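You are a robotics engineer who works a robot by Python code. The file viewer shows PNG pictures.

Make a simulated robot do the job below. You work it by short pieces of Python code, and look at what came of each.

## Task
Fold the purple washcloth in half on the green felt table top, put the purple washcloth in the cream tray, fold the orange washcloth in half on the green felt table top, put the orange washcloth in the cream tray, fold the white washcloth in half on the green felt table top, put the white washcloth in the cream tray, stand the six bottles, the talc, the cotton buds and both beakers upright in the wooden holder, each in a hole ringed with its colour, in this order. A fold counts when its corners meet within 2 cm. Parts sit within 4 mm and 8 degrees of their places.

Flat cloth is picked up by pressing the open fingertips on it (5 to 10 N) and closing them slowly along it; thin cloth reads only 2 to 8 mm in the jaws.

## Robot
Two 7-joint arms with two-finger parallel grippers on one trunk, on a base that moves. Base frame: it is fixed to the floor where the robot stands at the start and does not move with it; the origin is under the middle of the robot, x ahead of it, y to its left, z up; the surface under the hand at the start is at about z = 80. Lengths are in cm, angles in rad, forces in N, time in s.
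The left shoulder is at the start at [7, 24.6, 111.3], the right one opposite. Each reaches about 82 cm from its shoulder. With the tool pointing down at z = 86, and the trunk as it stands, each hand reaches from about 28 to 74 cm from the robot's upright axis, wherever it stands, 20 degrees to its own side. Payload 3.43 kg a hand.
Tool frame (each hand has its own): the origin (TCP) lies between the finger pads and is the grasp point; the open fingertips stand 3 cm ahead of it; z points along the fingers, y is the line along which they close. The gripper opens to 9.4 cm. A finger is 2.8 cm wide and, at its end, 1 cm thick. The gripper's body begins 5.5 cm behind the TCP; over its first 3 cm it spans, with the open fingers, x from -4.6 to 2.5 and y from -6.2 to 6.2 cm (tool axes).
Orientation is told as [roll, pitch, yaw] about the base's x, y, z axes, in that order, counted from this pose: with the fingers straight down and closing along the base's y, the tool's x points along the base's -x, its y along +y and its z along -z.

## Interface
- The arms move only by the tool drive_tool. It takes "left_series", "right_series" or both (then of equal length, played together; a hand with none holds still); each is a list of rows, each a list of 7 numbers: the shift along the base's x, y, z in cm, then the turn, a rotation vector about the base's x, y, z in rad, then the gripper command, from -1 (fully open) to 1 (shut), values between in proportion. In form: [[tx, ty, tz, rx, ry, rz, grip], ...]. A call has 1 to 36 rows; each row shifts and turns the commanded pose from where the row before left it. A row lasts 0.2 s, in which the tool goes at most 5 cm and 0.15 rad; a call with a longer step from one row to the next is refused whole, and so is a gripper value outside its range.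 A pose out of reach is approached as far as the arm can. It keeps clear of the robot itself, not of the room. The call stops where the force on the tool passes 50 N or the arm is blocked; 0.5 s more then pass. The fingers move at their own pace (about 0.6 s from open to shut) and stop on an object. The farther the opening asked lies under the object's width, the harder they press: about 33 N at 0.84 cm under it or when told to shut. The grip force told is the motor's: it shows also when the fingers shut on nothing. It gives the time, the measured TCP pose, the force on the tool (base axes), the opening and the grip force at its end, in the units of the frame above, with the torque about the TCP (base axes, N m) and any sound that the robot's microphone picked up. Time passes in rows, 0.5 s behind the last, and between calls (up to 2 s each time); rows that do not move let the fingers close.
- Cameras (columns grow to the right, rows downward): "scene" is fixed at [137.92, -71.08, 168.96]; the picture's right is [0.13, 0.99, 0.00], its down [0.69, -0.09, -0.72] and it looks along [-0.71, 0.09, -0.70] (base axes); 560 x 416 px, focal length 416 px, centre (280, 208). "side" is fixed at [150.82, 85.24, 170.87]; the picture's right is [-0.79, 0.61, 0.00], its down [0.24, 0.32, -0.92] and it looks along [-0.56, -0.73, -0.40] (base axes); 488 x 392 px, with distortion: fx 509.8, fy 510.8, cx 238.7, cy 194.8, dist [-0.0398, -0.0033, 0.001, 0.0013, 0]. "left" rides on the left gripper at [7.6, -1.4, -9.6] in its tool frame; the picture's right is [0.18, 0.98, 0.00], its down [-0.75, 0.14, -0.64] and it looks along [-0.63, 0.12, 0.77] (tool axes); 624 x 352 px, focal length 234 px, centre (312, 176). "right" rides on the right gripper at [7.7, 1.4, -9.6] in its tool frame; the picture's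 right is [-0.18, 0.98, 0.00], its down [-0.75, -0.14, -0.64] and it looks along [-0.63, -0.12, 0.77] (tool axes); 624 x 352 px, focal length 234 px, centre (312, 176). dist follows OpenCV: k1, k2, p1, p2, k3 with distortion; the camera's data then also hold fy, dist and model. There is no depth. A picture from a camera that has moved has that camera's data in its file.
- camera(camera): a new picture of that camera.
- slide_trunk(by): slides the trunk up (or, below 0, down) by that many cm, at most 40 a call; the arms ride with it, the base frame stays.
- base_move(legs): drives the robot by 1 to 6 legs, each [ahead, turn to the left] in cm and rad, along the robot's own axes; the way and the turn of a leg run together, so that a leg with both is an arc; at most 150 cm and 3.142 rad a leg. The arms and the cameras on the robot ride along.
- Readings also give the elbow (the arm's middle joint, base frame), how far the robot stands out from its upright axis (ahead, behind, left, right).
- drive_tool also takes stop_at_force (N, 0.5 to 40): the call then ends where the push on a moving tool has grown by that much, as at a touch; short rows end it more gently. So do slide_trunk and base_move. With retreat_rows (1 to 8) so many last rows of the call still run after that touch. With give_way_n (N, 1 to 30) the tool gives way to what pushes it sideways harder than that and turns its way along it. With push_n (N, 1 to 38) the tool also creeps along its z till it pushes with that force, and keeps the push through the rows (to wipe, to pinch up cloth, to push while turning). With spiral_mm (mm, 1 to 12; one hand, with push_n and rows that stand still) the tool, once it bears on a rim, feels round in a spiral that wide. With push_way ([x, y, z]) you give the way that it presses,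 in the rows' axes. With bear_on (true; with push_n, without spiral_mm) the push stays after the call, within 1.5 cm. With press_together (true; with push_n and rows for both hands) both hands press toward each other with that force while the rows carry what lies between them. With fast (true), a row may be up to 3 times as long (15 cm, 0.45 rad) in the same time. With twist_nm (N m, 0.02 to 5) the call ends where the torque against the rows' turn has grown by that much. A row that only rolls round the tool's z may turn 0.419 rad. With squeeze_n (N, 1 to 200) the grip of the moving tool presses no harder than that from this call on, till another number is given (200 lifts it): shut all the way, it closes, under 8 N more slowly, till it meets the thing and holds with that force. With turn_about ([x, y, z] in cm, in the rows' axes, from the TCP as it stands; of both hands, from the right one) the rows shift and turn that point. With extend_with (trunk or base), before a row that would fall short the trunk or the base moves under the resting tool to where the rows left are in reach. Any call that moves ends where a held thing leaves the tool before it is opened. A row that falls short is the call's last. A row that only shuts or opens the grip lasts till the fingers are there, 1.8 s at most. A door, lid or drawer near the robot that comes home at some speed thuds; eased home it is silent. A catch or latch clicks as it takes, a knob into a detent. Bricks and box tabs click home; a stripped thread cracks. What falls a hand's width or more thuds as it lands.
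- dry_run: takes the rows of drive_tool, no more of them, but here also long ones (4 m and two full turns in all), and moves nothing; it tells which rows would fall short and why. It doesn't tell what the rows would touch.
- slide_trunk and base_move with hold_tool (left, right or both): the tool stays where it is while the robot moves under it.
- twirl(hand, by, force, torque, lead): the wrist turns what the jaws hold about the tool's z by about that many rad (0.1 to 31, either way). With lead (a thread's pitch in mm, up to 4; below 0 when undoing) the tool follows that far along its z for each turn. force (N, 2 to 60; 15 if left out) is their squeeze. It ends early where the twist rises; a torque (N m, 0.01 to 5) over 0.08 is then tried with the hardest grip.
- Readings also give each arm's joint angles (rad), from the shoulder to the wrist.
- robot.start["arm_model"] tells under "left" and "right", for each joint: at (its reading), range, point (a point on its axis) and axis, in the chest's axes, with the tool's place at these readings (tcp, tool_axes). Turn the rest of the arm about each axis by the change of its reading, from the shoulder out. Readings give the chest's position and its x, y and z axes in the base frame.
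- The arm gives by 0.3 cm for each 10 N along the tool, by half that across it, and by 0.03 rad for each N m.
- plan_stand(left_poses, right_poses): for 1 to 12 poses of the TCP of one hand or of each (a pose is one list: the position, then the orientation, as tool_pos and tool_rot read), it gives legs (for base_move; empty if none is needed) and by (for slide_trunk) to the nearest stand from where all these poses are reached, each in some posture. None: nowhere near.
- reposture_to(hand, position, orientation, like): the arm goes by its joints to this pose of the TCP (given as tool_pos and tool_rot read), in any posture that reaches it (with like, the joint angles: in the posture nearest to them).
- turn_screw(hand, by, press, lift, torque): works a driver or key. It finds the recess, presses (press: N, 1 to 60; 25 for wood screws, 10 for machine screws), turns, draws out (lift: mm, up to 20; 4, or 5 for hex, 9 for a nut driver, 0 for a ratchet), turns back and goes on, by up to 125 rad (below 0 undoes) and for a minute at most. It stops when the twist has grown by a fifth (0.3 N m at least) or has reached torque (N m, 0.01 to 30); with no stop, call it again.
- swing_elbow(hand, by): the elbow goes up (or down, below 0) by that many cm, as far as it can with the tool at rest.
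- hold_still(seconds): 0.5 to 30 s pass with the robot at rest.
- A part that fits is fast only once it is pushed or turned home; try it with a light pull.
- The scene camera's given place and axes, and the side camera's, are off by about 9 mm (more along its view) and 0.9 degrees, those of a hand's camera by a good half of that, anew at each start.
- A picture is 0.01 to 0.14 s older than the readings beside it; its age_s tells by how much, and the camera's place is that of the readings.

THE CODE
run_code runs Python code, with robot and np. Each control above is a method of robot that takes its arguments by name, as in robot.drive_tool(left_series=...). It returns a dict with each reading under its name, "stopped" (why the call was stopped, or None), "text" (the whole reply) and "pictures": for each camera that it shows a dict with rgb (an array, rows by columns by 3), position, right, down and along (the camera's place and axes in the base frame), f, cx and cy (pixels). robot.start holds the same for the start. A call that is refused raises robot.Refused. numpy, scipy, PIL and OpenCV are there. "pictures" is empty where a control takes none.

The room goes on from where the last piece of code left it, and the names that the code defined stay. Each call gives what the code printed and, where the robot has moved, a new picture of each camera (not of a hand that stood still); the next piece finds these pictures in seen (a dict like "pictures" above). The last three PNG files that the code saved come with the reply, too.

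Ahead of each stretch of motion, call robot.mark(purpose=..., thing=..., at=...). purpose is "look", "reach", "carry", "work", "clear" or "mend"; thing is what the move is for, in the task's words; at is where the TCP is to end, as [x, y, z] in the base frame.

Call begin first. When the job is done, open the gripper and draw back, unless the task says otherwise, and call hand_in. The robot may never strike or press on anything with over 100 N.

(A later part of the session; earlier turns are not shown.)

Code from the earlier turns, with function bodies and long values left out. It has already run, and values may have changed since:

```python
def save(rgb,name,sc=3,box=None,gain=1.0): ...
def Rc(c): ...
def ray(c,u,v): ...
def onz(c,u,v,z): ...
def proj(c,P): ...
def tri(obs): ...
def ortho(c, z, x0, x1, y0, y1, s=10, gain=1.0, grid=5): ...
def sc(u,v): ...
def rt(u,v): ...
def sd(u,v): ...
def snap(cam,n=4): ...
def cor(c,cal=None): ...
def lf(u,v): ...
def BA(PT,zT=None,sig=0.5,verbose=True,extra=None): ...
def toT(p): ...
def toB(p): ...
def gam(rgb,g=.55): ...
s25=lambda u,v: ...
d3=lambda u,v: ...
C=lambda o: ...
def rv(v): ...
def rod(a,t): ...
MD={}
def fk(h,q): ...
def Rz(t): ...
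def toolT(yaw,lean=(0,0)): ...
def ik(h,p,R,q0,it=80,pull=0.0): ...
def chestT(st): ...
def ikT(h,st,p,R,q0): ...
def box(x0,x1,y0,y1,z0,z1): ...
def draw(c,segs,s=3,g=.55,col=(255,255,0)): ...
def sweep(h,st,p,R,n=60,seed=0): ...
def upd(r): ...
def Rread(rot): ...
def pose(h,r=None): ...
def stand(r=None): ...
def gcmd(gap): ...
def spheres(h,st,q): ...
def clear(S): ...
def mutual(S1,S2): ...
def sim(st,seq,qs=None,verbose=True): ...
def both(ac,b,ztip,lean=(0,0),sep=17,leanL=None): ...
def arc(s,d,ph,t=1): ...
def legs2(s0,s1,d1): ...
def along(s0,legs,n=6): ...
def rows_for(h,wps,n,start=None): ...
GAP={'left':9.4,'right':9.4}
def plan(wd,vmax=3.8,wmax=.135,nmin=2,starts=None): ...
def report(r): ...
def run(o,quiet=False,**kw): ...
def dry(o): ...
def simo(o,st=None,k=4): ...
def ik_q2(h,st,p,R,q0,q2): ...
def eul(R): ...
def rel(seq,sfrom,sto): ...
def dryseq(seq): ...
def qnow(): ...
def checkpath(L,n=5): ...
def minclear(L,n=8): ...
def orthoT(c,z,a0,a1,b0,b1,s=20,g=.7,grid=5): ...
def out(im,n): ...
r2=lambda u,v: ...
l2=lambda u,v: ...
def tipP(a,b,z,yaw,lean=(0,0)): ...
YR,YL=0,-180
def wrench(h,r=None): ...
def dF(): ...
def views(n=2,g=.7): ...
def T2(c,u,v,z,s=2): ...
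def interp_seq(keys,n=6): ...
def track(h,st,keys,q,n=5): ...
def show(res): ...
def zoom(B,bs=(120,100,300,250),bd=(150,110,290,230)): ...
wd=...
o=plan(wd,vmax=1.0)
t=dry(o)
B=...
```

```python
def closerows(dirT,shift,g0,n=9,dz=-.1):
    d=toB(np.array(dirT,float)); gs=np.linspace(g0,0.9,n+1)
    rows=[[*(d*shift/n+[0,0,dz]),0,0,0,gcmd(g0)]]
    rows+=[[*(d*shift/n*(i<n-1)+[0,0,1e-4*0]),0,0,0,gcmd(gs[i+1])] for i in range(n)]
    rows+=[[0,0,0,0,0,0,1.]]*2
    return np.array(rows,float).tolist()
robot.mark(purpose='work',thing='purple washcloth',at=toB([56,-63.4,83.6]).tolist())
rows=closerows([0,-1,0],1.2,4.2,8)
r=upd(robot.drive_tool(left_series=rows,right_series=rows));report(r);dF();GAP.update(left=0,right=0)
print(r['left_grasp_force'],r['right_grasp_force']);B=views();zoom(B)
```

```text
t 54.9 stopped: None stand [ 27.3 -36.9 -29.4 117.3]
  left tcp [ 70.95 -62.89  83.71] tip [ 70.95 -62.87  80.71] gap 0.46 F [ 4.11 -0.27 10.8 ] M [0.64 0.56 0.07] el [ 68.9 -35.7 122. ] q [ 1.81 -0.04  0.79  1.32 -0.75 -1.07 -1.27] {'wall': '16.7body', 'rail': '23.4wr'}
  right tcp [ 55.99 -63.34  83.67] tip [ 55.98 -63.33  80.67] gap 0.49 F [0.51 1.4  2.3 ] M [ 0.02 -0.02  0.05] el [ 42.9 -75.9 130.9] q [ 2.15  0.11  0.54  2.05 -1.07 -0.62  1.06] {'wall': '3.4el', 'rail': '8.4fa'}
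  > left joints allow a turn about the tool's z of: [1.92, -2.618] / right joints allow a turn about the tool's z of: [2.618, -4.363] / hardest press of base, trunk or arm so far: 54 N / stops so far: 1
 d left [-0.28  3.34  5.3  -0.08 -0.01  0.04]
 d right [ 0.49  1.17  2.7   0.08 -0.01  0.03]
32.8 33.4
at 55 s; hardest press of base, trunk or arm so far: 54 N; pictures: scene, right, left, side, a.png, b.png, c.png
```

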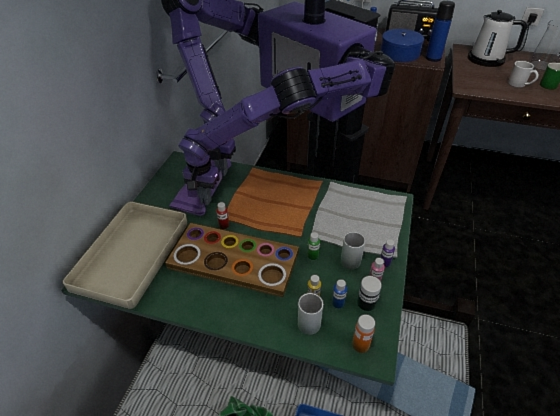

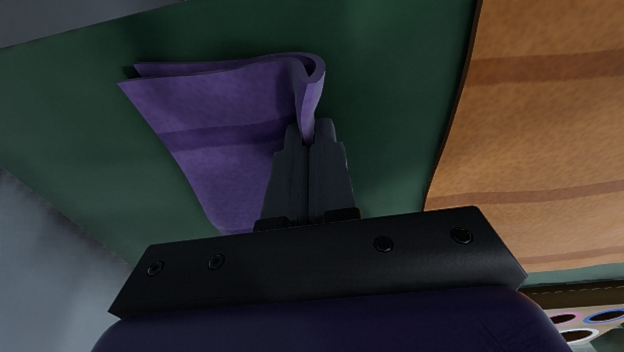

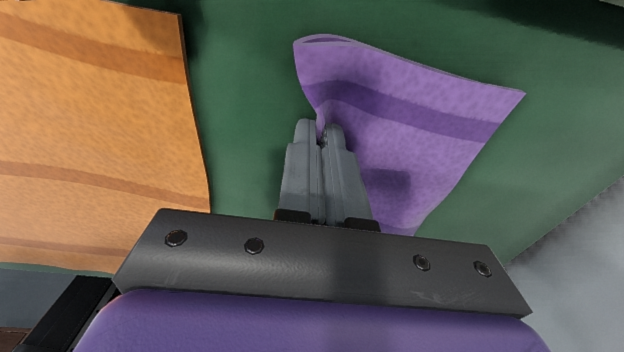

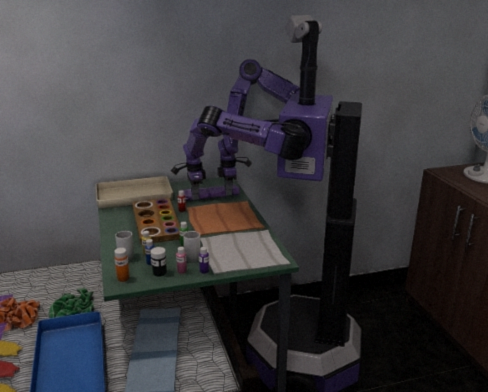

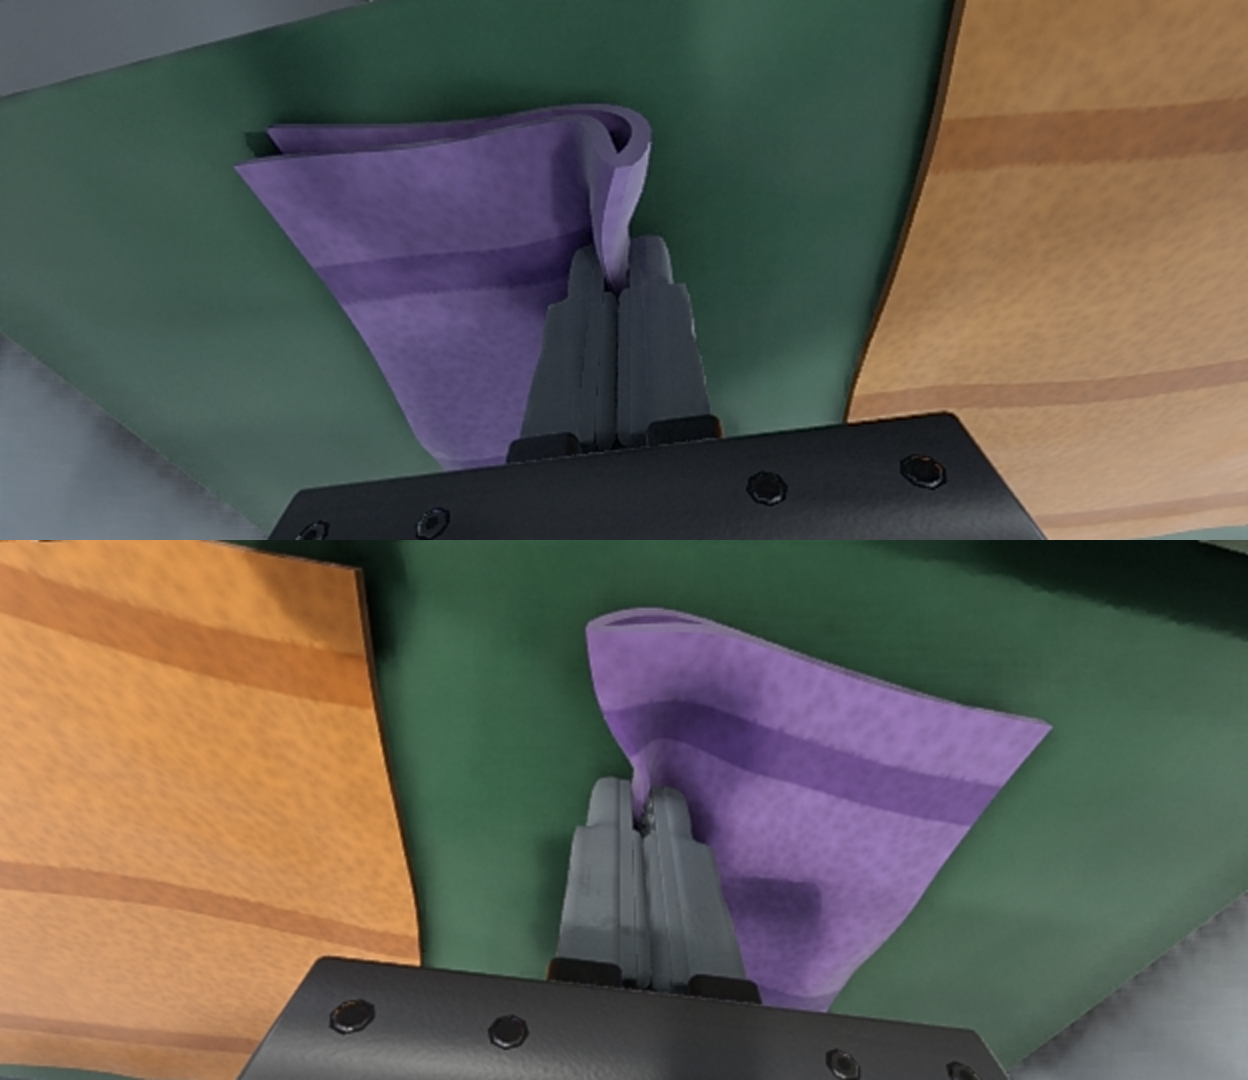

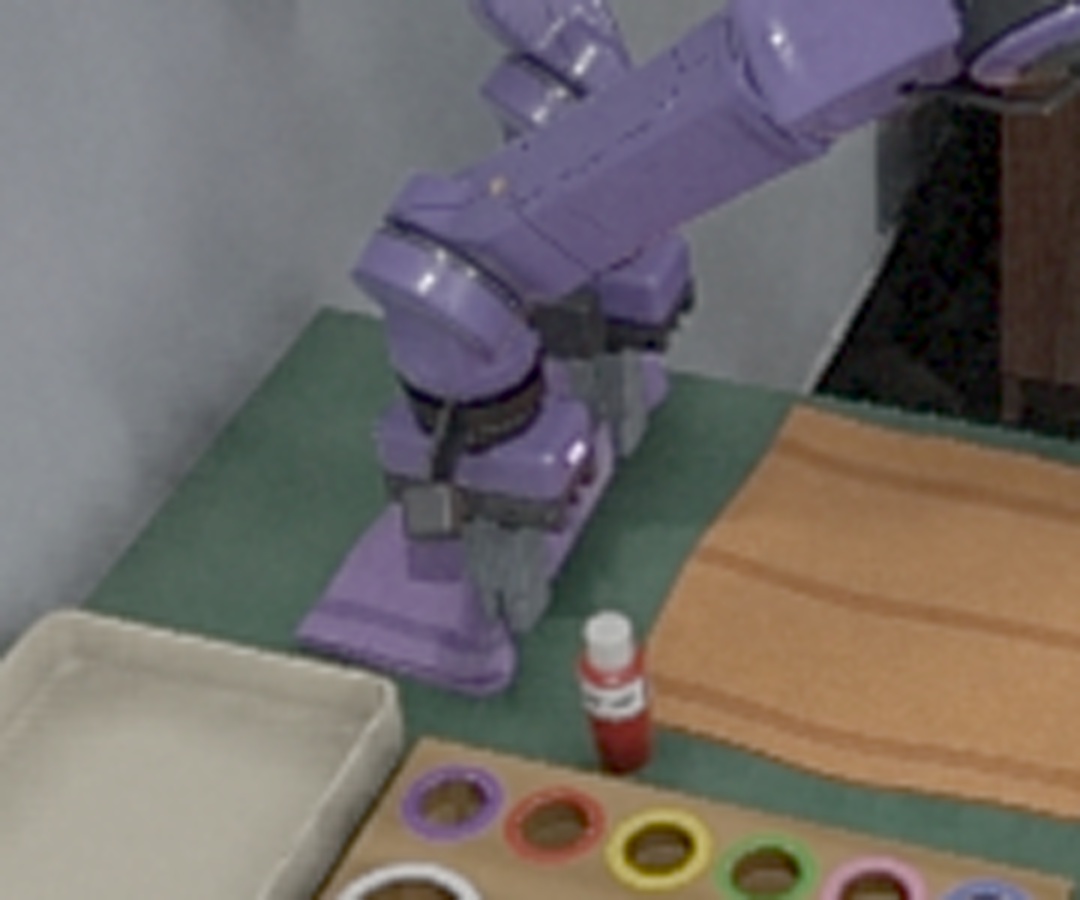

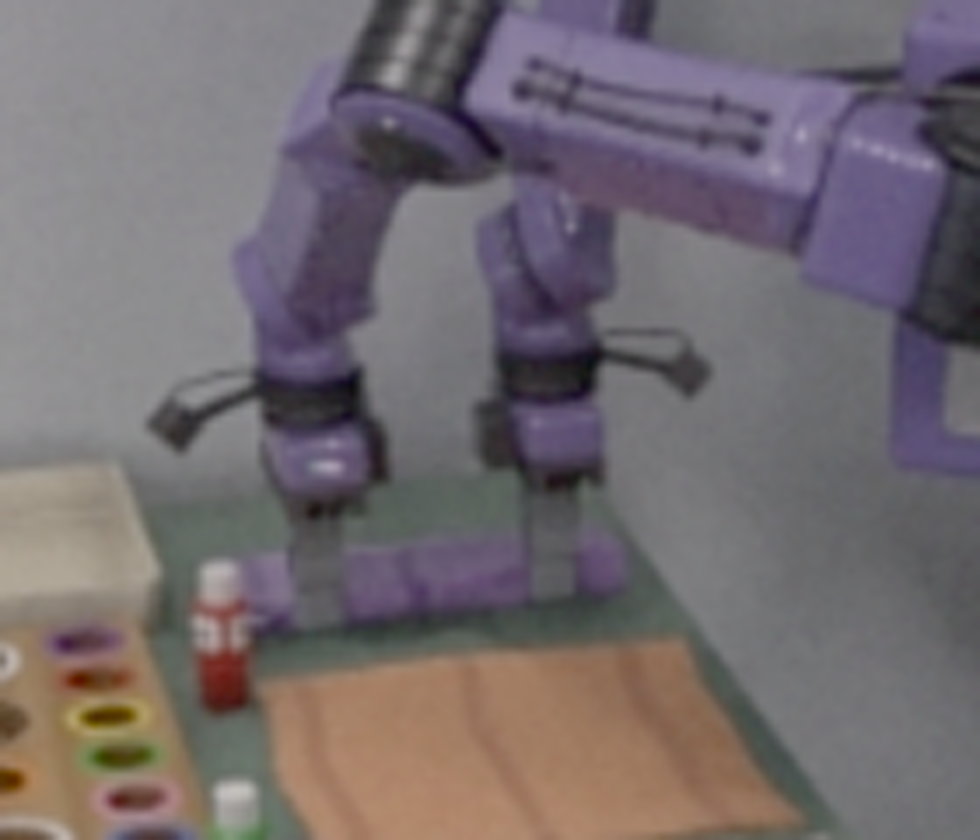

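```python
def both2(ac,b,z,lR,lL,sep=15):
    return {'right':tipP(ac-sep/2,b,z,YR,lR),'left':tipP(ac+sep/2,b,z,YL,lL)}
st=stand();cur={h:pose(h) for h in MD}
lift=[cur,both2(63.5,-65,90,(0,8),(0,8)),both2(67,-66,97,(0,14),(0,14))]
rR=track('right',st,lift,qnow()['right']);rL=track('left',st,lift,qnow()['left']);print(show(rR),'||',show(rL))
for S2 in[(41,-41,-25,117.3),(41,-41,-28,117.3),(41,-42.5,-28,117.3),(41,-40,-30,117.3),(40,-42,-29,117.3)]:
  for la,l1,l2 in[(-6,24,14),(-10,24,14)]:
    k2=rel([lift[-1]],st,S2)+[both2(94.5,-79.5,96,(la,l1),(la,l1+4)),both2(94.5,-79.8,91.2,(la,l1),(la,l1+4)),both2(94.5,-75,88.5,(la,(l1+l2)/2),(la,(l1+l2)/2+2)),both2(94.5,-70.3,82.2,(la,l2),(la,l2)),both2(93,-69,90,(la,l2),(la,l2))]
    a=track('right',S2,k2,rR[-1][0]);b=track('left',S2,k2,rL[-1][0])
    m=min(mutual(spheres('left',S2,y[0]),spheres('right',S2,x[0])) for x,y in zip(a,b))
    print(S2[:3],la,'el0 %.1f'%spheres('right',S2,rR[-1][0])[8][1][1],'R',show(a),' L',show(b),[round(float(q[3]),2) for q,_,_ in b],'%.1f'%m[0],'rail %.1f'%min(clear(spheres('right',S2,x[0]))['rail'][0] for x in a))
```

```text
0.16/-74 | 0.14/-73 || 0.08/-32 | 0.18/-29
(41, -41, -25) -6 el0 -76.2 R 0.08/-77 | 0.04/-77 | 0.01/-76 | -0.07/-75 | -0.00/-75  L -0.37/-44!1.1 | -0.23/-42!1.3 | -0.23/-41 | -0.13/-39 | 0.03/-35 [0.08, 0.38, 0.34, 0.5, 0.91] 2.1 rail 7.3
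(41, -41, -25) -10 el0 -76.2 R 0.09/-77 | 0.05/-77 | 0.01/-76 | -0.07/-74 | -0.00/-75  L -0.28/-43 | -0.29/-43!0.5 | -0.14/-40 | -0.09/-38 | 0.05/-35 [0.3, 0.28, 0.57, 0.66, 1.0] 3.0 rail 7.3
(41, -41, -28) -6 el0 -76.8 R 0.03/-76 | -0.01/-76 | -0.05/-76 | -0.12/-74 | -0.06/-75  L -0.15/-42 | -0.27/-44 | -0.05/-39 | 0.00/-38 | 0.13/-35 [0.44, 0.19, 0.63, 0.71, 1.02] 2.4 rail 7.5
(41, -41, -28) -10 el0 -76.8 R 0.04/-77 | 0.00/-76 | -0.04/-76 | -0.12/-74 | -0.05/-75  L -0.09/-40 | -0.14/-42 | -0.02/-39 | 0.01/-38 | 0.12/-35 [0.62, 0.52, 0.75, 0.81, 1.1] 3.8 rail 7.5
(41, -42.5, -28) -6 el0 -78.3 R -0.00/-77 | -0.04/-77 | -0.08/-76 | -0.15/-75 | -0.09/-75  L -0.03/-41 | -0.08/-42 | 0.03/-39 | 0.06/-38 | 0.18/-35 [0.65, 0.56, 0.77, 0.82, 1.1] 3.6 rail 6.2
(41, -42.5, -28) -10 el0 -78.3 R 0.01/-77 | -0.03/-77 | -0.07/-76 | -0.15/-75 | -0.08/-75  L -0.01/-40 | -0.05/-41 | 0.04/-39 | 0.07/-38 | 0.17/-35 [0.77, 0.69, 0.87, 0.92, 1.17] 3.8 rail 6.2
(41, -40, -30) -6 el0 -76.1 R 0.01/-76 | -0.02/-76 | -0.06/-75 | -0.13/-74 | -0.07/-74  L -0.11/-41 | -0.20/-43 | -0.02/-39 | 0.03/-38 | 0.15/-35 [0.48, 0.29, 0.65, 0.73, 1.04] 2.9 rail 8.5
(41, -40, -30) -10 el0 -76.1 R 0.03/-76 | -0.01/-76 | -0.05/-75 | -0.13/-74 | -0.06/-74  L -0.06/-40 | -0.11/-41 | 0.00/-39 | 0.04/-38 | 0.14/-35 [0.64, 0.54, 0.77, 0.83, 1.11] 3.8 rail 8.5
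(40, -42, -29) -6 el0 -77.9 R -0.02/-77 | -0.06/-77 | -0.09/-76 | -0.17/-74 | -0.11/-75  L -0.05/-41 | -0.11/-43 | 0.02/-40 | 0.06/-38 | 0.18/-35 [0.55, 0.43, 0.7, 0.76, 1.06] 3.2 rail 6.7
(40, -42, -29) -10 el0 -77.9 R -0.01/-77 | -0.04/-77 | -0.09/-76 | -0.16/-74 | -0.10/-75  L -0.01/-40 | -0.06/-41 | 0.04/-39 | 0.07/-38 | 0.18/-35 [0.69, 0.61, 0.81, 0.86, 1.13] 3.7 rail 6.7
at 55 s; hardest press of base, trunk or arm so far: 54 N; pictures: none, as the robot has not moved
```

```python
def wd_from(keys,gap=0): return {h:[(t,*k[h],gap if g is None else g) for t,k,g in keys] for h in keys[0][1]}
wd=wd_from([(.45,both2(63.7,-65.5,89.5,(0,8),(0,8)),0),(1,both2(71,-67,101.5,(-4,16),(-4,16)),0)])
o=plan(wd,vmax=2.2); t=dry(o); qs=simo(o,k=3)
S2=(40.5,-41.3,-28.5,117.3)
k0=rel([{h:wd[h][-1][1:3] for h in wd}],stand(),S2)
k2=k0+[both2(94.5,-79.5,97,(-10,24),(-10,27)),both2(94.5,-79.8,91.2,(-10,24),(-10,27)),both2(94.5,-75,88.5,(-10,19),(-10,21)),both2(94.5,-70.3,82.2,(-10,14),(-10,14))]
print(k0[0]['right'][0],spheres('right',S2,qs['right'])[8][1],show(track('right',S2,k2,qs['right'])),show(track('left',S2,k2,qs['left'])))
```

```text
dry: 16 rows; every row is in reach
0 r e0.0 q2 0.11 q4 2.05 q7 1.06 el[ 43 -76 131] w3el r8fa | l e0.0 q2 -0.04 q4 1.32 q7 -1.27 el[ 69 -36 122] w17body r23wr 3.7 wr wr
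0 r e0.0 q2 0.12 q4 2.08 q7 1.07 el[ 42 -76 133] w4el r10fa | l e0.0 q2 -0.01 q4 1.36 q7 -1.27 el[ 69 -35 124] w16body r23wr 3.7 wr wr
0 r e0.0 q2 0.15 q4 2.12 q7 1.06 el[ 39 -75 136] w4el r11sh | l e0.0 q2 0.04 q4 1.41 q7 -1.27 el[ 69 -33 126] w16body r23wr 3.8 wr wr
0 r e0.0 q2 0.17 q4 2.14 q7 1.05 el[ 37 -74 138] w5el r11sh | l e0.0 q2 0.09 q4 1.45 q7 -1.27 el[ 69 -32 128] w16body r24wr 3.8 wr wr
0 r e0.0 q2 0.18 q4 2.06 q7 1.02 el[ 36 -74 140] w6el r11sh | l e0.0 q2 0.14 q4 1.42 q7 -1.32 el[ 69 -30 130] w15body r26blk 3.8 wr wr
0 r e0.0 q2 0.14 q4 1.92 q7 0.99 el[ 36 -72 140] w7el r11sh | l e0.0 q2 0.18 q4 1.34 q7 -1.39 el[ 69 -29 130] w16body r29blk 3.8 wr wr
0 r e0.0 q2 0.14 q4 1.91 q7 0.99 el[ 36 -72 140] w7el r11sh | l e0.0 q2 0.19 q4 1.33 q7 -1.39 el[ 69 -29 130] w16body r29blk 3.8 wr wr
[ 77.   -69.98 104.37] [ 49.59 -76.61 140.21] 0.03/-77 | -0.02/-76 | -0.06/-76 | -0.14/-74 -0.08/-41 | -0.14/-42 | -0.00/-39 | 0.03/-38
at 55 s; hardest press of base, trunk or arm so far: 54 N; pictures: scene, side
```

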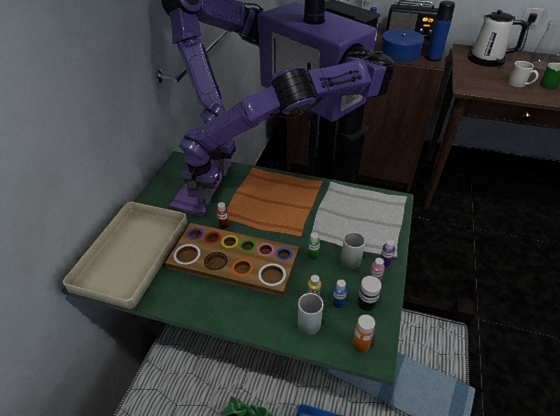

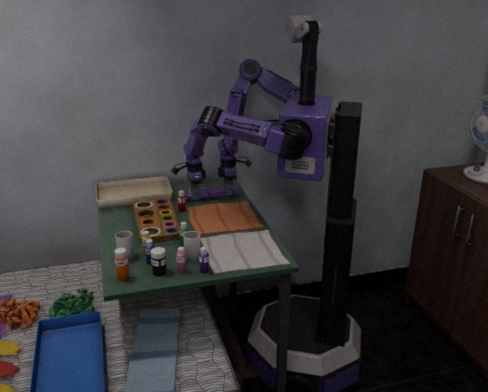

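```python
robot.mark(purpose='carry',thing='purple washcloth',at=toB([87,-70.3,85]).tolist())
r=run(o);B=views();zoom(B,(120,60,300,250),(130,90,290,230))
L=legs2(stand(),S2,6);print(L);checkpath(L)
```

```text
t 58.7 stopped: None stand [ 27.3 -37.  -29.4 117.3]
  left tcp [ 78.35 -66.34 104.13] tip [ 78.56 -67.19 101.26] gap 0.41 F [ 3.38 -3.26  6.  ] M [ 0.97  0.57 -0.05] el [ 69.8 -29.1 129.9] q [ 2.08  0.19  1.    1.33 -0.67 -1.18 -1.39] {'wall': '15.5body', 'rail': '29.3blk'}
  right tcp [ 63.3  -66.25 104.19] tip [ 63.52 -67.08 101.31] gap 0.49 F [ 0.33  0.24 -0.3 ] M [ 0.02 -0.05  0.02] el [ 35.8 -72.5 140.1] q [ 2.55  0.14  0.74  1.91 -0.6  -1.22  0.99] {'wall': '6.5el', 'rail': '11.1sh'}
  > left joints allow a turn about the tool's z of: [1.92, -3.665] / right joints allow a turn about the tool's z of: [2.094, -5.061] / hardest press of base, trunk or arm so far: 54 N / stops so far: 1
[[6.0, 0.3902526346388078], [7.913728784542626, -0.3737591026989872]]
[ 28.4 -37.6 -25.  117.3] 6.8el | [ 29.5 -38.  -20.5 117.3] 7.3el | [ 30.7 -38.4 -16.  117.3] 8.1el | [ 31.8 -38.7 -11.6 117.3] 9.2el | [ 33.  -38.9  -7.1 117.3] 9.9sh | [ 34.6 -39.1 -11.4 117.3] 8.8el | [ 36.1 -39.5 -15.7 117.3] 7.1el | [ 37.6 -40.  -19.9 117.3] 5.5el | [ 39.1 -40.6 -24.2 117.3] 3.9el | [ 40.5 -41.3 -28.5 117.3] 2.4el |
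at 60 s; hardest press of base, trunk or arm so far: 54 N; pictures: scene, right, left, side, a.png, b.png, c.png
```

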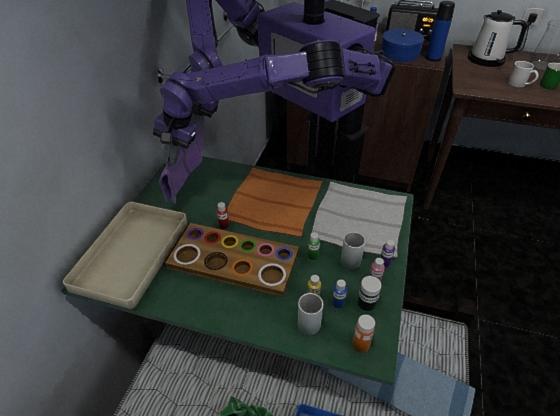

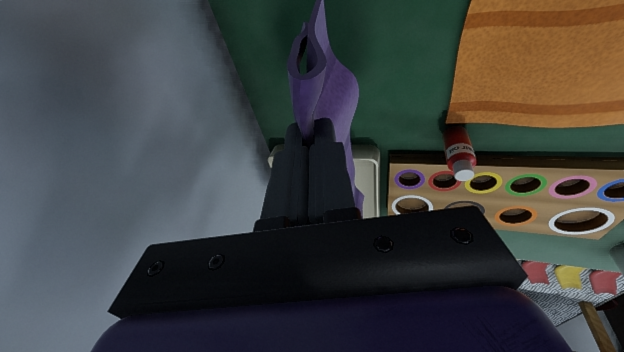

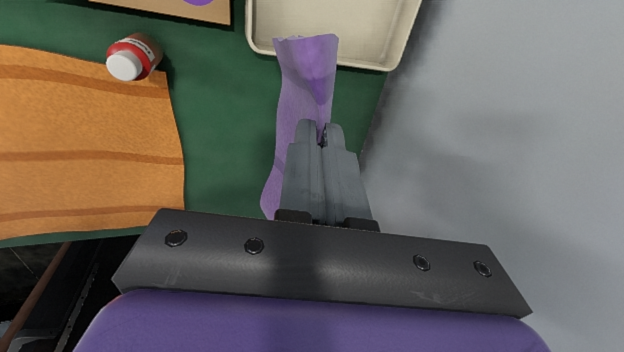

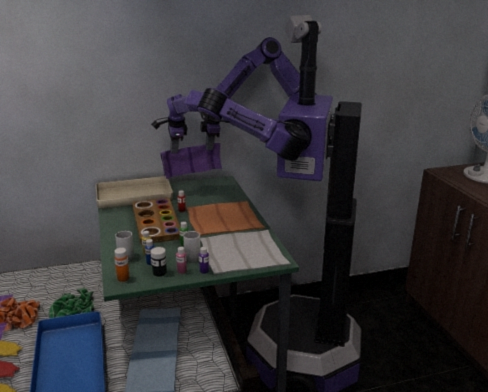

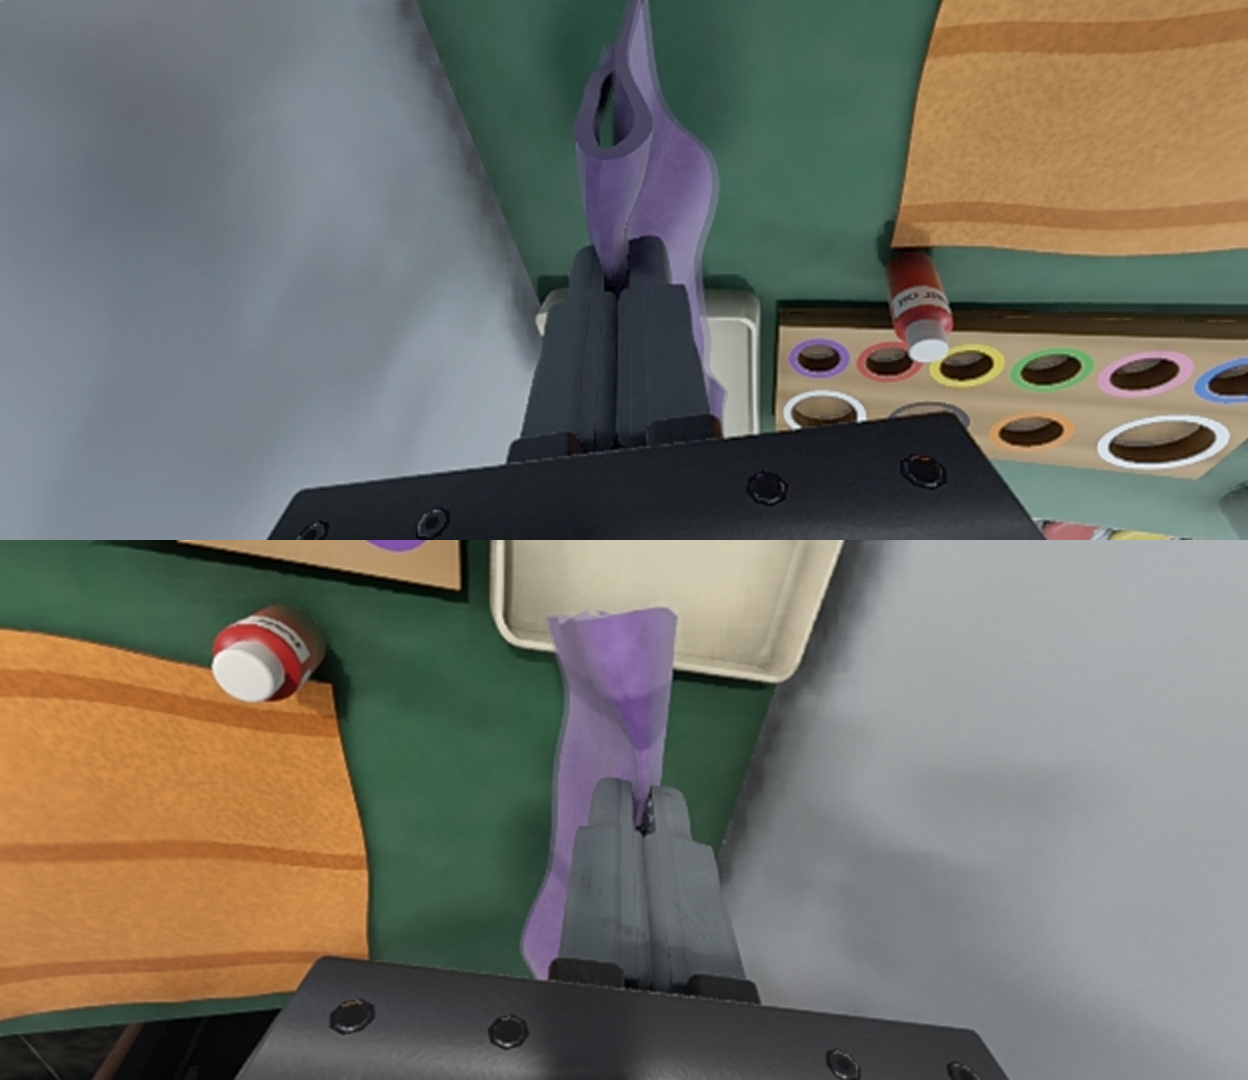

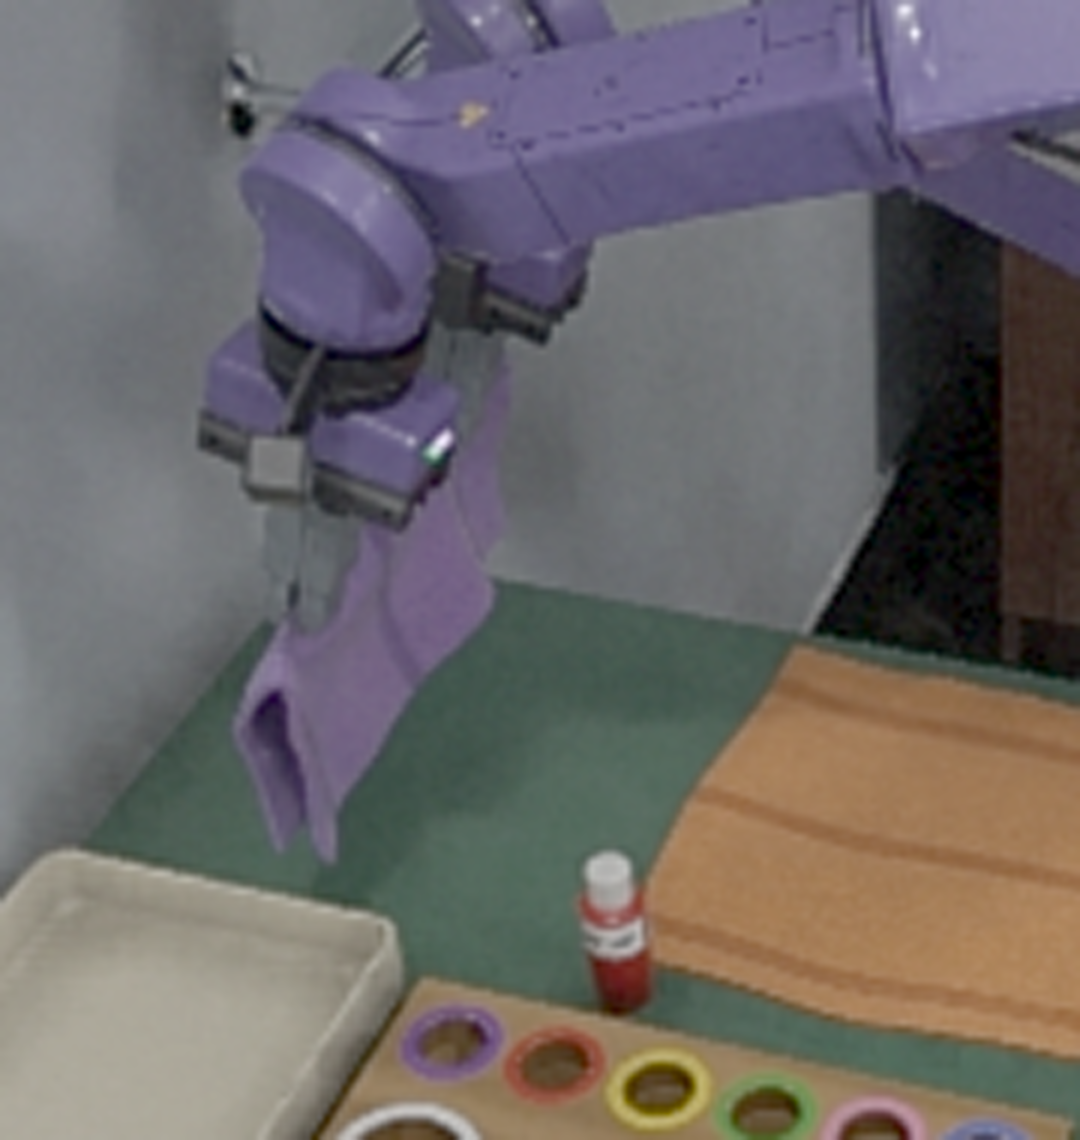

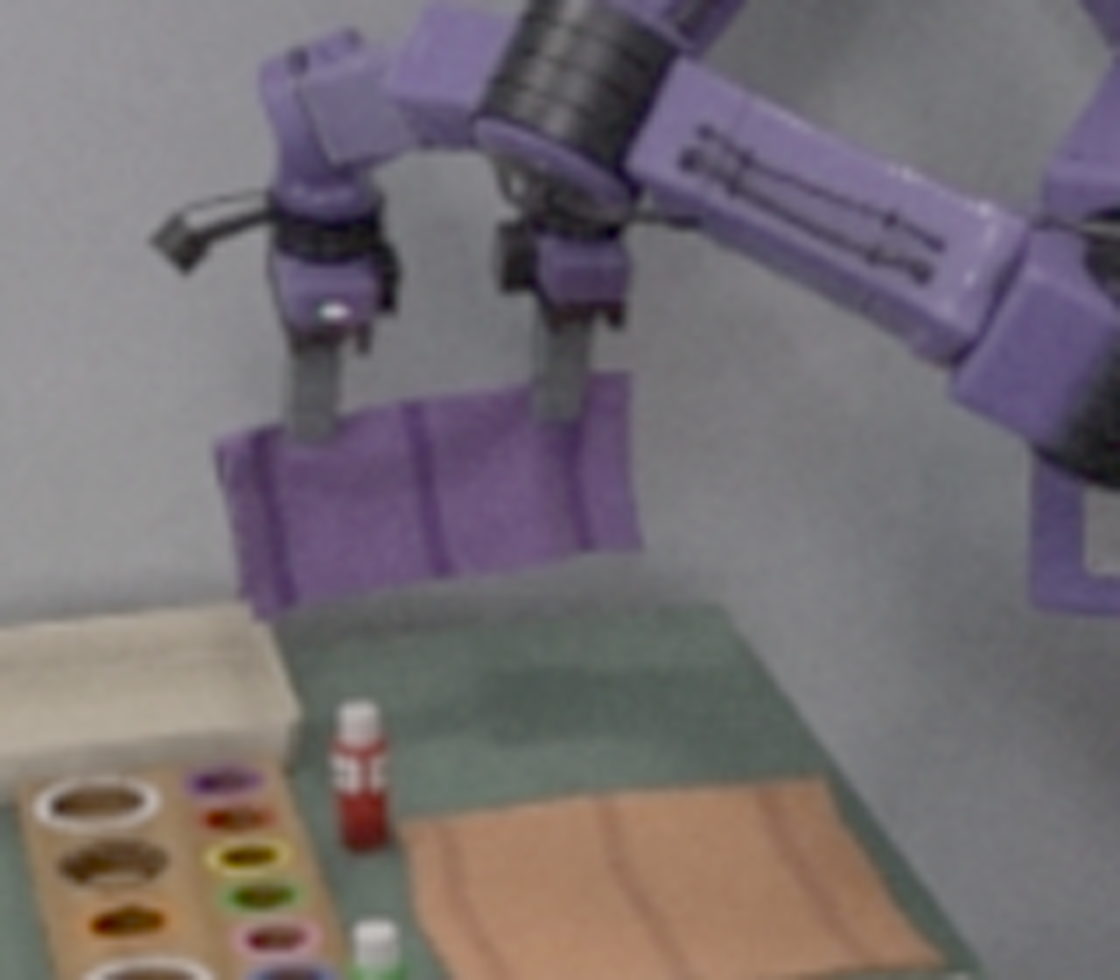

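```python
S2=(40.3,-41,-28.2,117.3)
L=legs2(stand(),S2,6);print(L)
r=upd(robot.base_move(legs=L));report(r)
st=stand();cur={h:pose(h) for h in MD}
k2=[cur,both2(95,-79.5,97,(-8,24),(-8,27)),both2(95,-79.8,91.2,(-8,24),(-8,27)),both2(95,-75,88.5,(-8,19),(-8,21)),both2(95,-70.3,82.2,(-8,14),(-8,14))]
b=track('left',st,k2,qnow()['left'])
print(show(track('right',st,k2,qnow()['right'])),'||',show(b),[round(float(q[3]),2) for q,_,_ in b])
```

```text
[[6.0, 0.4204569756085917], [7.643398219904343, -0.398727455912788]]
t 63.3 stopped: None stand [ 40.2 -40.9 -28.2 117.3]
  left tcp [ 91.79 -69.12 104.18] tip [ 92.03 -69.95 101.31] gap 0.41 F [ 4.16 -2.52  6.1 ] M [0.78 0.68 0.02] el [ 82.3 -32.2 130. ] q [ 2.08  0.19  0.99  1.34 -0.67 -1.18 -1.38] {'wall': '12.7body', 'rail': '40.6blk'}
  right tcp [ 76.76 -69.41 104.24] tip [ 76.99 -70.24 101.36] gap 0.49 F [ 0.59  0.67 -0.7 ] M [-0.15  0.02  0.12] el [ 49.5 -76.4 140.1] q [ 2.55  0.14  0.74  1.91 -0.6  -1.22  0.99] {'wall': '2.8el', 'rail': '7.6sh'}
  > hardest press of base, trunk or arm so far: 54 N / stops so far: 1
0.03/-76 | -0.01/-76 | -0.05/-75 | -0.13/-74 || -0.26/-44 | -0.20/-43!0.8 | -0.05/-40 | 0.00/-38 [0.19, 0.32, 0.57, 0.66]
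at 63 s; hardest press of base, trunk or arm so far: 54 N; pictures: scene, right, left, side
```

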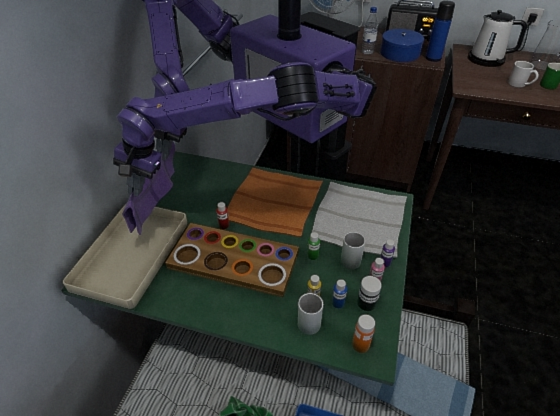

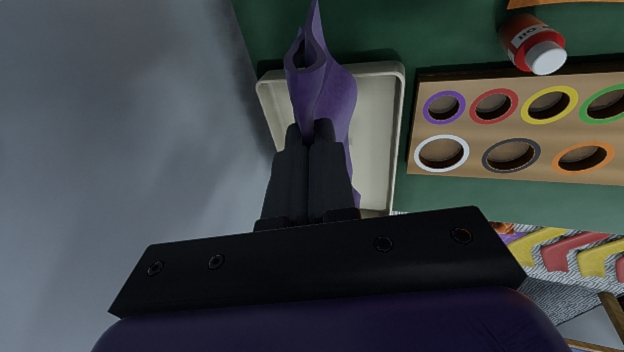

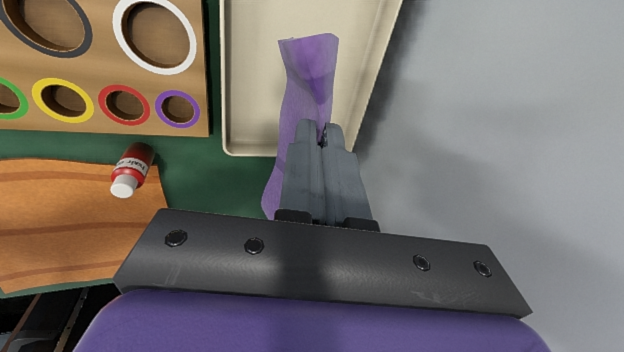

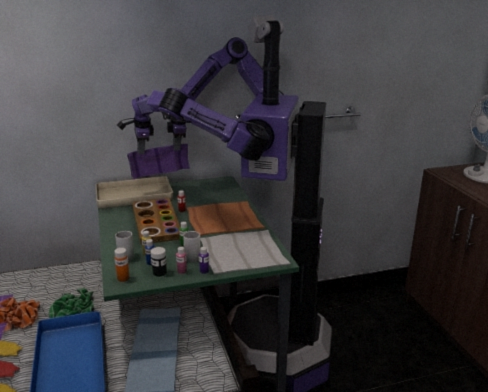

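```python
for ac in(95.3,):
  for la,lL0,lR0 in[(-9,34,26),(-10,36,28),(-11,38,28),(-12,34,26)]:
    k2=[cur,both2(ac,-78.5,96,(la,lR0),(la,lL0)),both2(ac,-79.6,91.6,(la,lR0),(la,lL0)),both2(ac,-75,88.8,(la,20),(la,lL0-8)),both2(ac,-69.6,82.3,(la,15),(la,17))]
    a=track('right',st,k2,qnow()['right']);b=track('left',st,k2,qnow()['left'])
    print(la,lL0,show(a),'||',show(b),[round(float(q[3]),2) for q,_,_ in b],[mutual(spheres('left',st,y[0]),spheres('right',st,x[0]))[0].item() for x,y in zip(a,b)])
B={k:snap(k,2) for k in['right','left','scene','side']};zoom(B,(60,100,240,320),(80,110,220,230))
A3=B
out(orthoT(B['right'],80.6,76,114,-88,-58,22),'a.png')
```

```text
-9 34 -0.03/-75 | -0.05/-75 | -0.07/-75 | -0.16/-73 || 0.04/-38 | -0.06/-40 | 0.04/-38 | 0.07/-36 [0.73, 0.56, 0.74, 0.8] [4.2, 4.2, 4.0, 3.8]
-10 36 -0.06/-74 | -0.08/-75 | -0.07/-75 | -0.16/-73 || 0.07/-37 | -0.01/-39 | 0.07/-37 | 0.08/-36 [0.8, 0.65, 0.81, 0.83] [4.2, 4.2, 4.2, 3.8]
-11 38 -0.05/-74 | -0.07/-74 | -0.06/-75 | -0.16/-73 || 0.11/-36 | 0.03/-38 | 0.10/-36 | 0.08/-36 [0.86, 0.73, 0.88, 0.85] [4.4, 4.4, 4.4, 3.8]
-12 34 -0.02/-75 | -0.04/-75 | -0.06/-75 | -0.16/-73 || 0.05/-37 | -0.03/-39 | 0.05/-37 | 0.07/-36 [0.81, 0.66, 0.82, 0.87] [4.2, 4.2, 4.0, 3.8]
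at 66 s; hardest press of base, trunk or arm so far: 54 N; pictures: b.png, c.png, a.png
```

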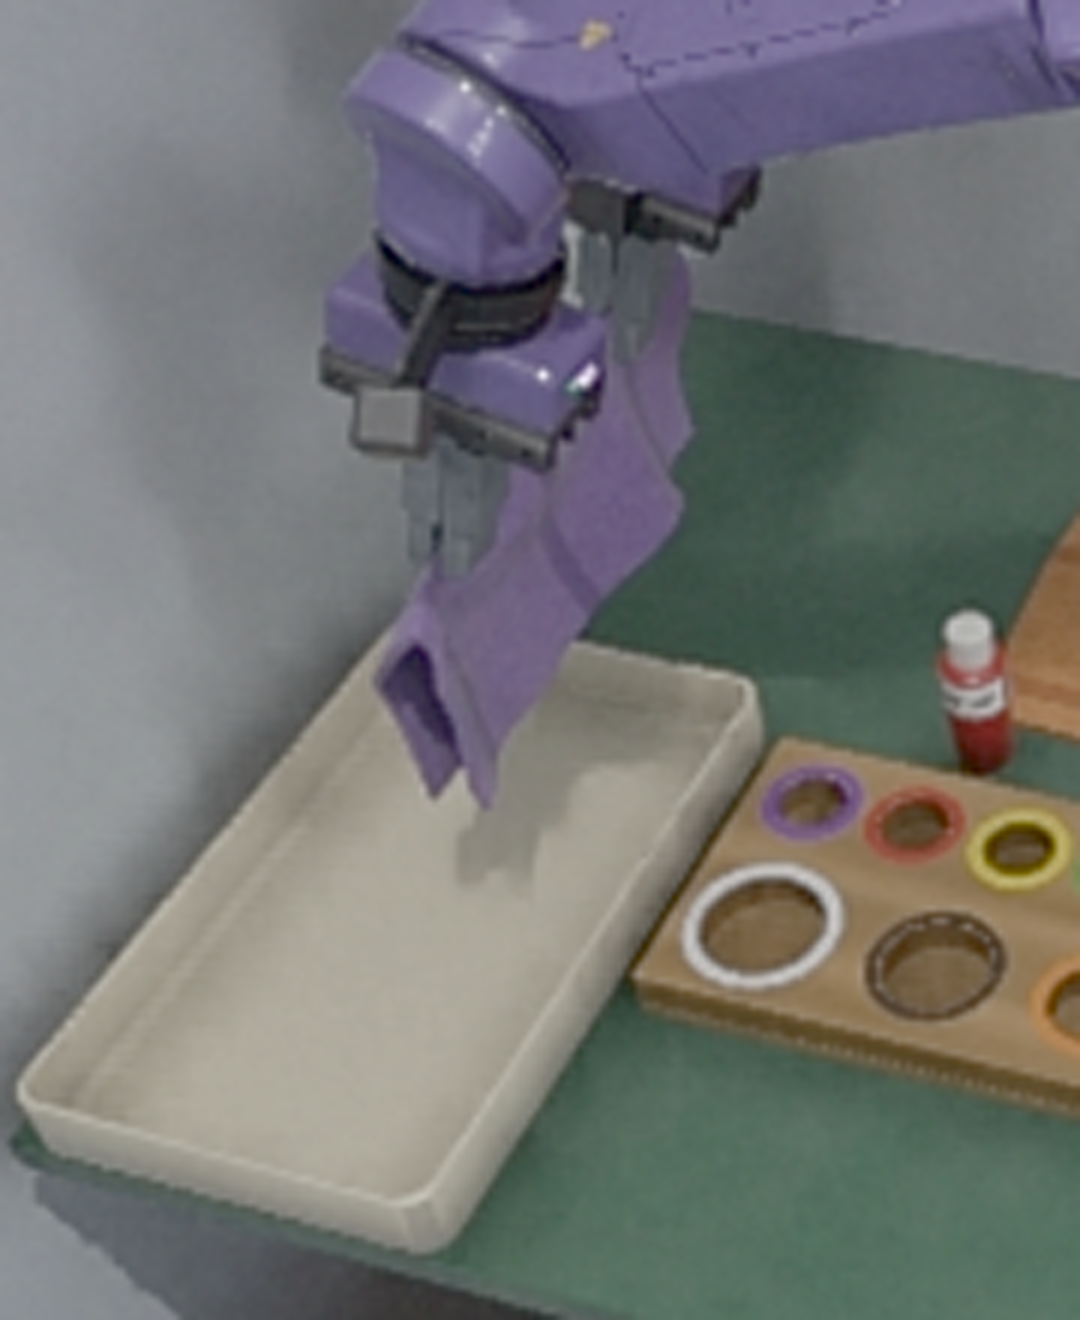

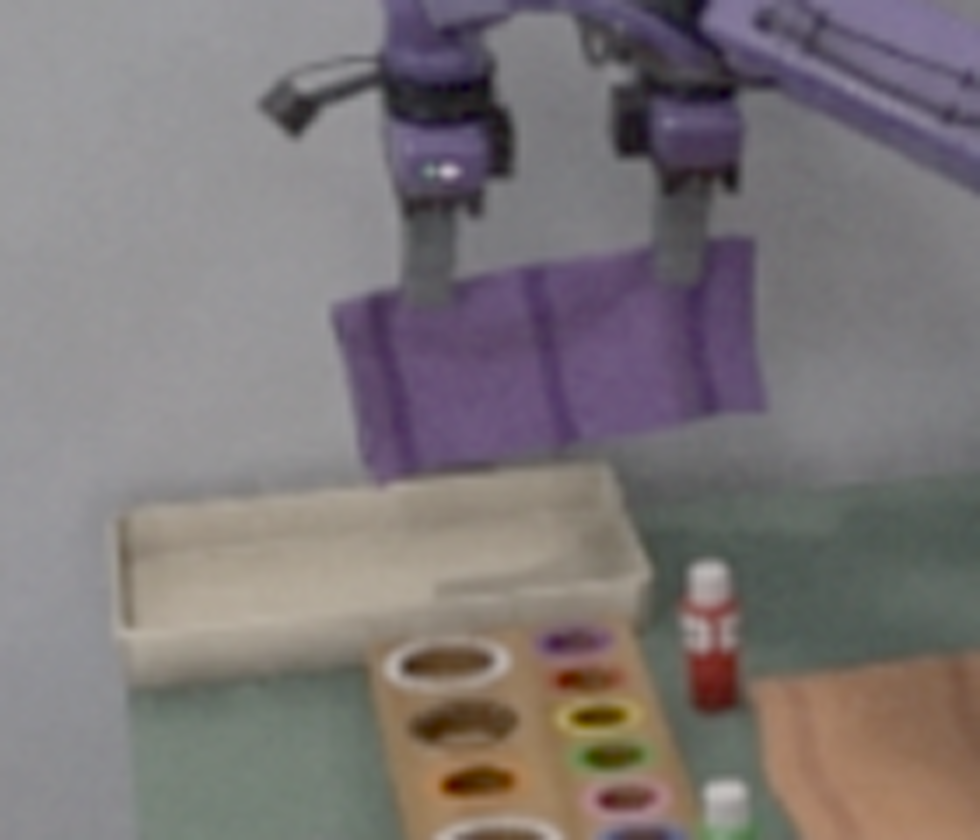

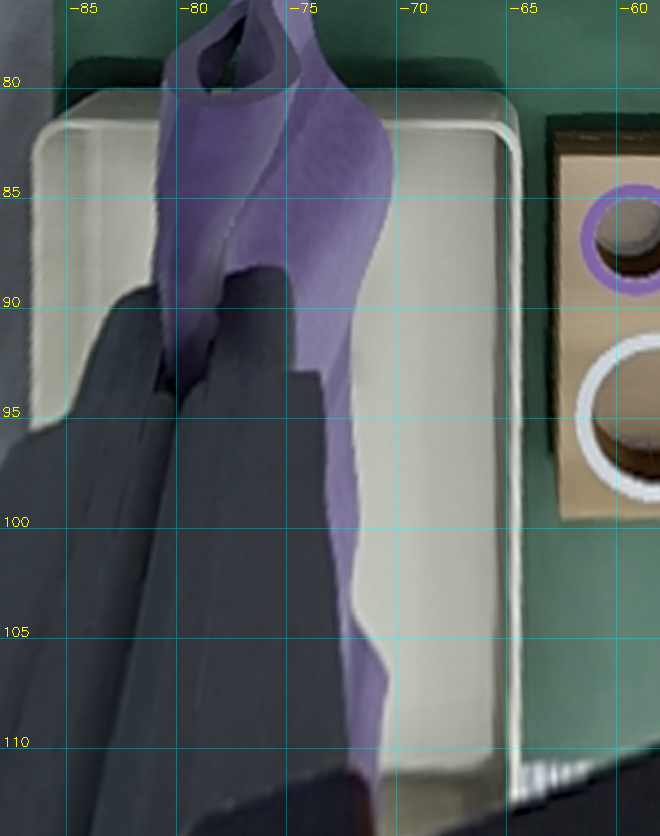

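```python
la=-10;ac=95.7
wd=wd_from([(.72,both2(ac-.3,-78.3,97,(la,26),(la,34)),0),(1,both2(ac,-79.4,92.8,(la,28),(la,36)),0)])
o=plan(wd,vmax=1.6,wmax=.06); t=dry(o); qs=simo(o,k=3)
if 'every row' in t:
    robot.mark(purpose='carry',thing='purple washcloth',at=toB([88,-70,85]).tolist())
    r=run(o);B=views(1);zoom(B,(60,100,240,320),(80,110,220,230))
```

```text
dry: 19 rows; every row is in reach
0 r e0.0 q2 0.14 q4 1.91 q7 0.99 el[ 49 -76 140] w3el r8sh | l e0.0 q2 0.19 q4 1.34 q7 -1.38 el[ 82 -32 130] w13body r41blk 3.7 wr wr
0 r e0.0 q2 0.12 q4 1.81 q7 0.96 el[ 51 -76 139] w3el r8sh | l e0.0 q2 0.16 q4 1.21 q7 -1.46 el[ 83 -33 128] w11body r43blk 3.8 wr wr
0 r e0.0 q2 0.07 q4 1.67 q7 0.92 el[ 53 -76 137] w3el r8sh | l e0.0 q2 0.12 q4 1.02 q7 -1.59 el[ 83 -35 126] w10body r46blk 3.8 wr wr
0 r e0.0 q2 0.03 q4 1.57 q7 0.91 el[ 55 -76 136] w4el r8sh | l e0.0 q2 0.07 q4 0.86 q7 -1.71 el[ 83 -36 123] w9body r48wr 4.0 wr wr
0 r e0.0 q2 -0.01 q4 1.52 q7 0.92 el[ 56 -75 135] w4el r8sh | l e0.0 q2 0.05 q4 0.77 q7 -1.81 el[ 83 -37 121] w8body r48fa 4.1 wr wr
0 r e0.0 q2 -0.04 q4 1.50 q7 0.95 el[ 57 -75 134] w4el r8sh | l e0.0 q2 0.03 q4 0.72 q7 -1.87 el[ 83 -38 119] w7body r48fa 4.2 wr wr
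0 r e0.0 q2 -0.07 q4 1.48 q7 0.98 el[ 58 -75 132] w5el r8sh | l e0.0 q2 -0.00 q4 0.66 q7 -1.93 el[ 82 -39 117] w7body r47fa 4.2 wr wr
0 r e0.0 q2 -0.07 q4 1.48 q7 0.98 el[ 58 -74 132] w5el r8sh | l e0.0 q2 -0.00 q4 0.66 q7 -1.94 el[ 82 -39 117] w7body r47fa 4.2 wr wr
t 69.9 stopped: None stand [ 40.2 -41.  -28.2 117.3]
  left tcp [102.73 -77.66  95.15] tip [103.22 -79.42  92.77] gap 0.41 F [ 3.17 -2.49  6.4 ] M [ 1.12  0.63 -0.21] el [ 82.2 -38.7 117.4] q [ 1.62 -0.01  1.09  0.66 -0.75 -0.8  -1.95] {'wall': '7.0body', 'rail': '47.1fa'}
  right tcp [ 87.73 -78.04  95.4 ] tip [ 88.23 -79.43  92.79] gap 0.49 F [ 1.86  0.22 -0.1 ] M [0.02 0.04 0.03] el [ 58.3 -74.3 132.2] q [ 2.2  -0.08  0.52  1.48 -0.89 -1.06  0.97] {'wall': '4.8el', 'rail': '7.5sh'}
  > left joints allow a turn about the tool's z of: [1.047, -5.411] / right joints allow a turn about the tool's z of: [1.396, -4.189] / hardest press of base, trunk or arm so far: 54 N / stops so far: 1
at 70 s; hardest press of base, trunk or arm so far: 54 N; pictures: scene, right, left, side, a.png, b.png, c.png
```

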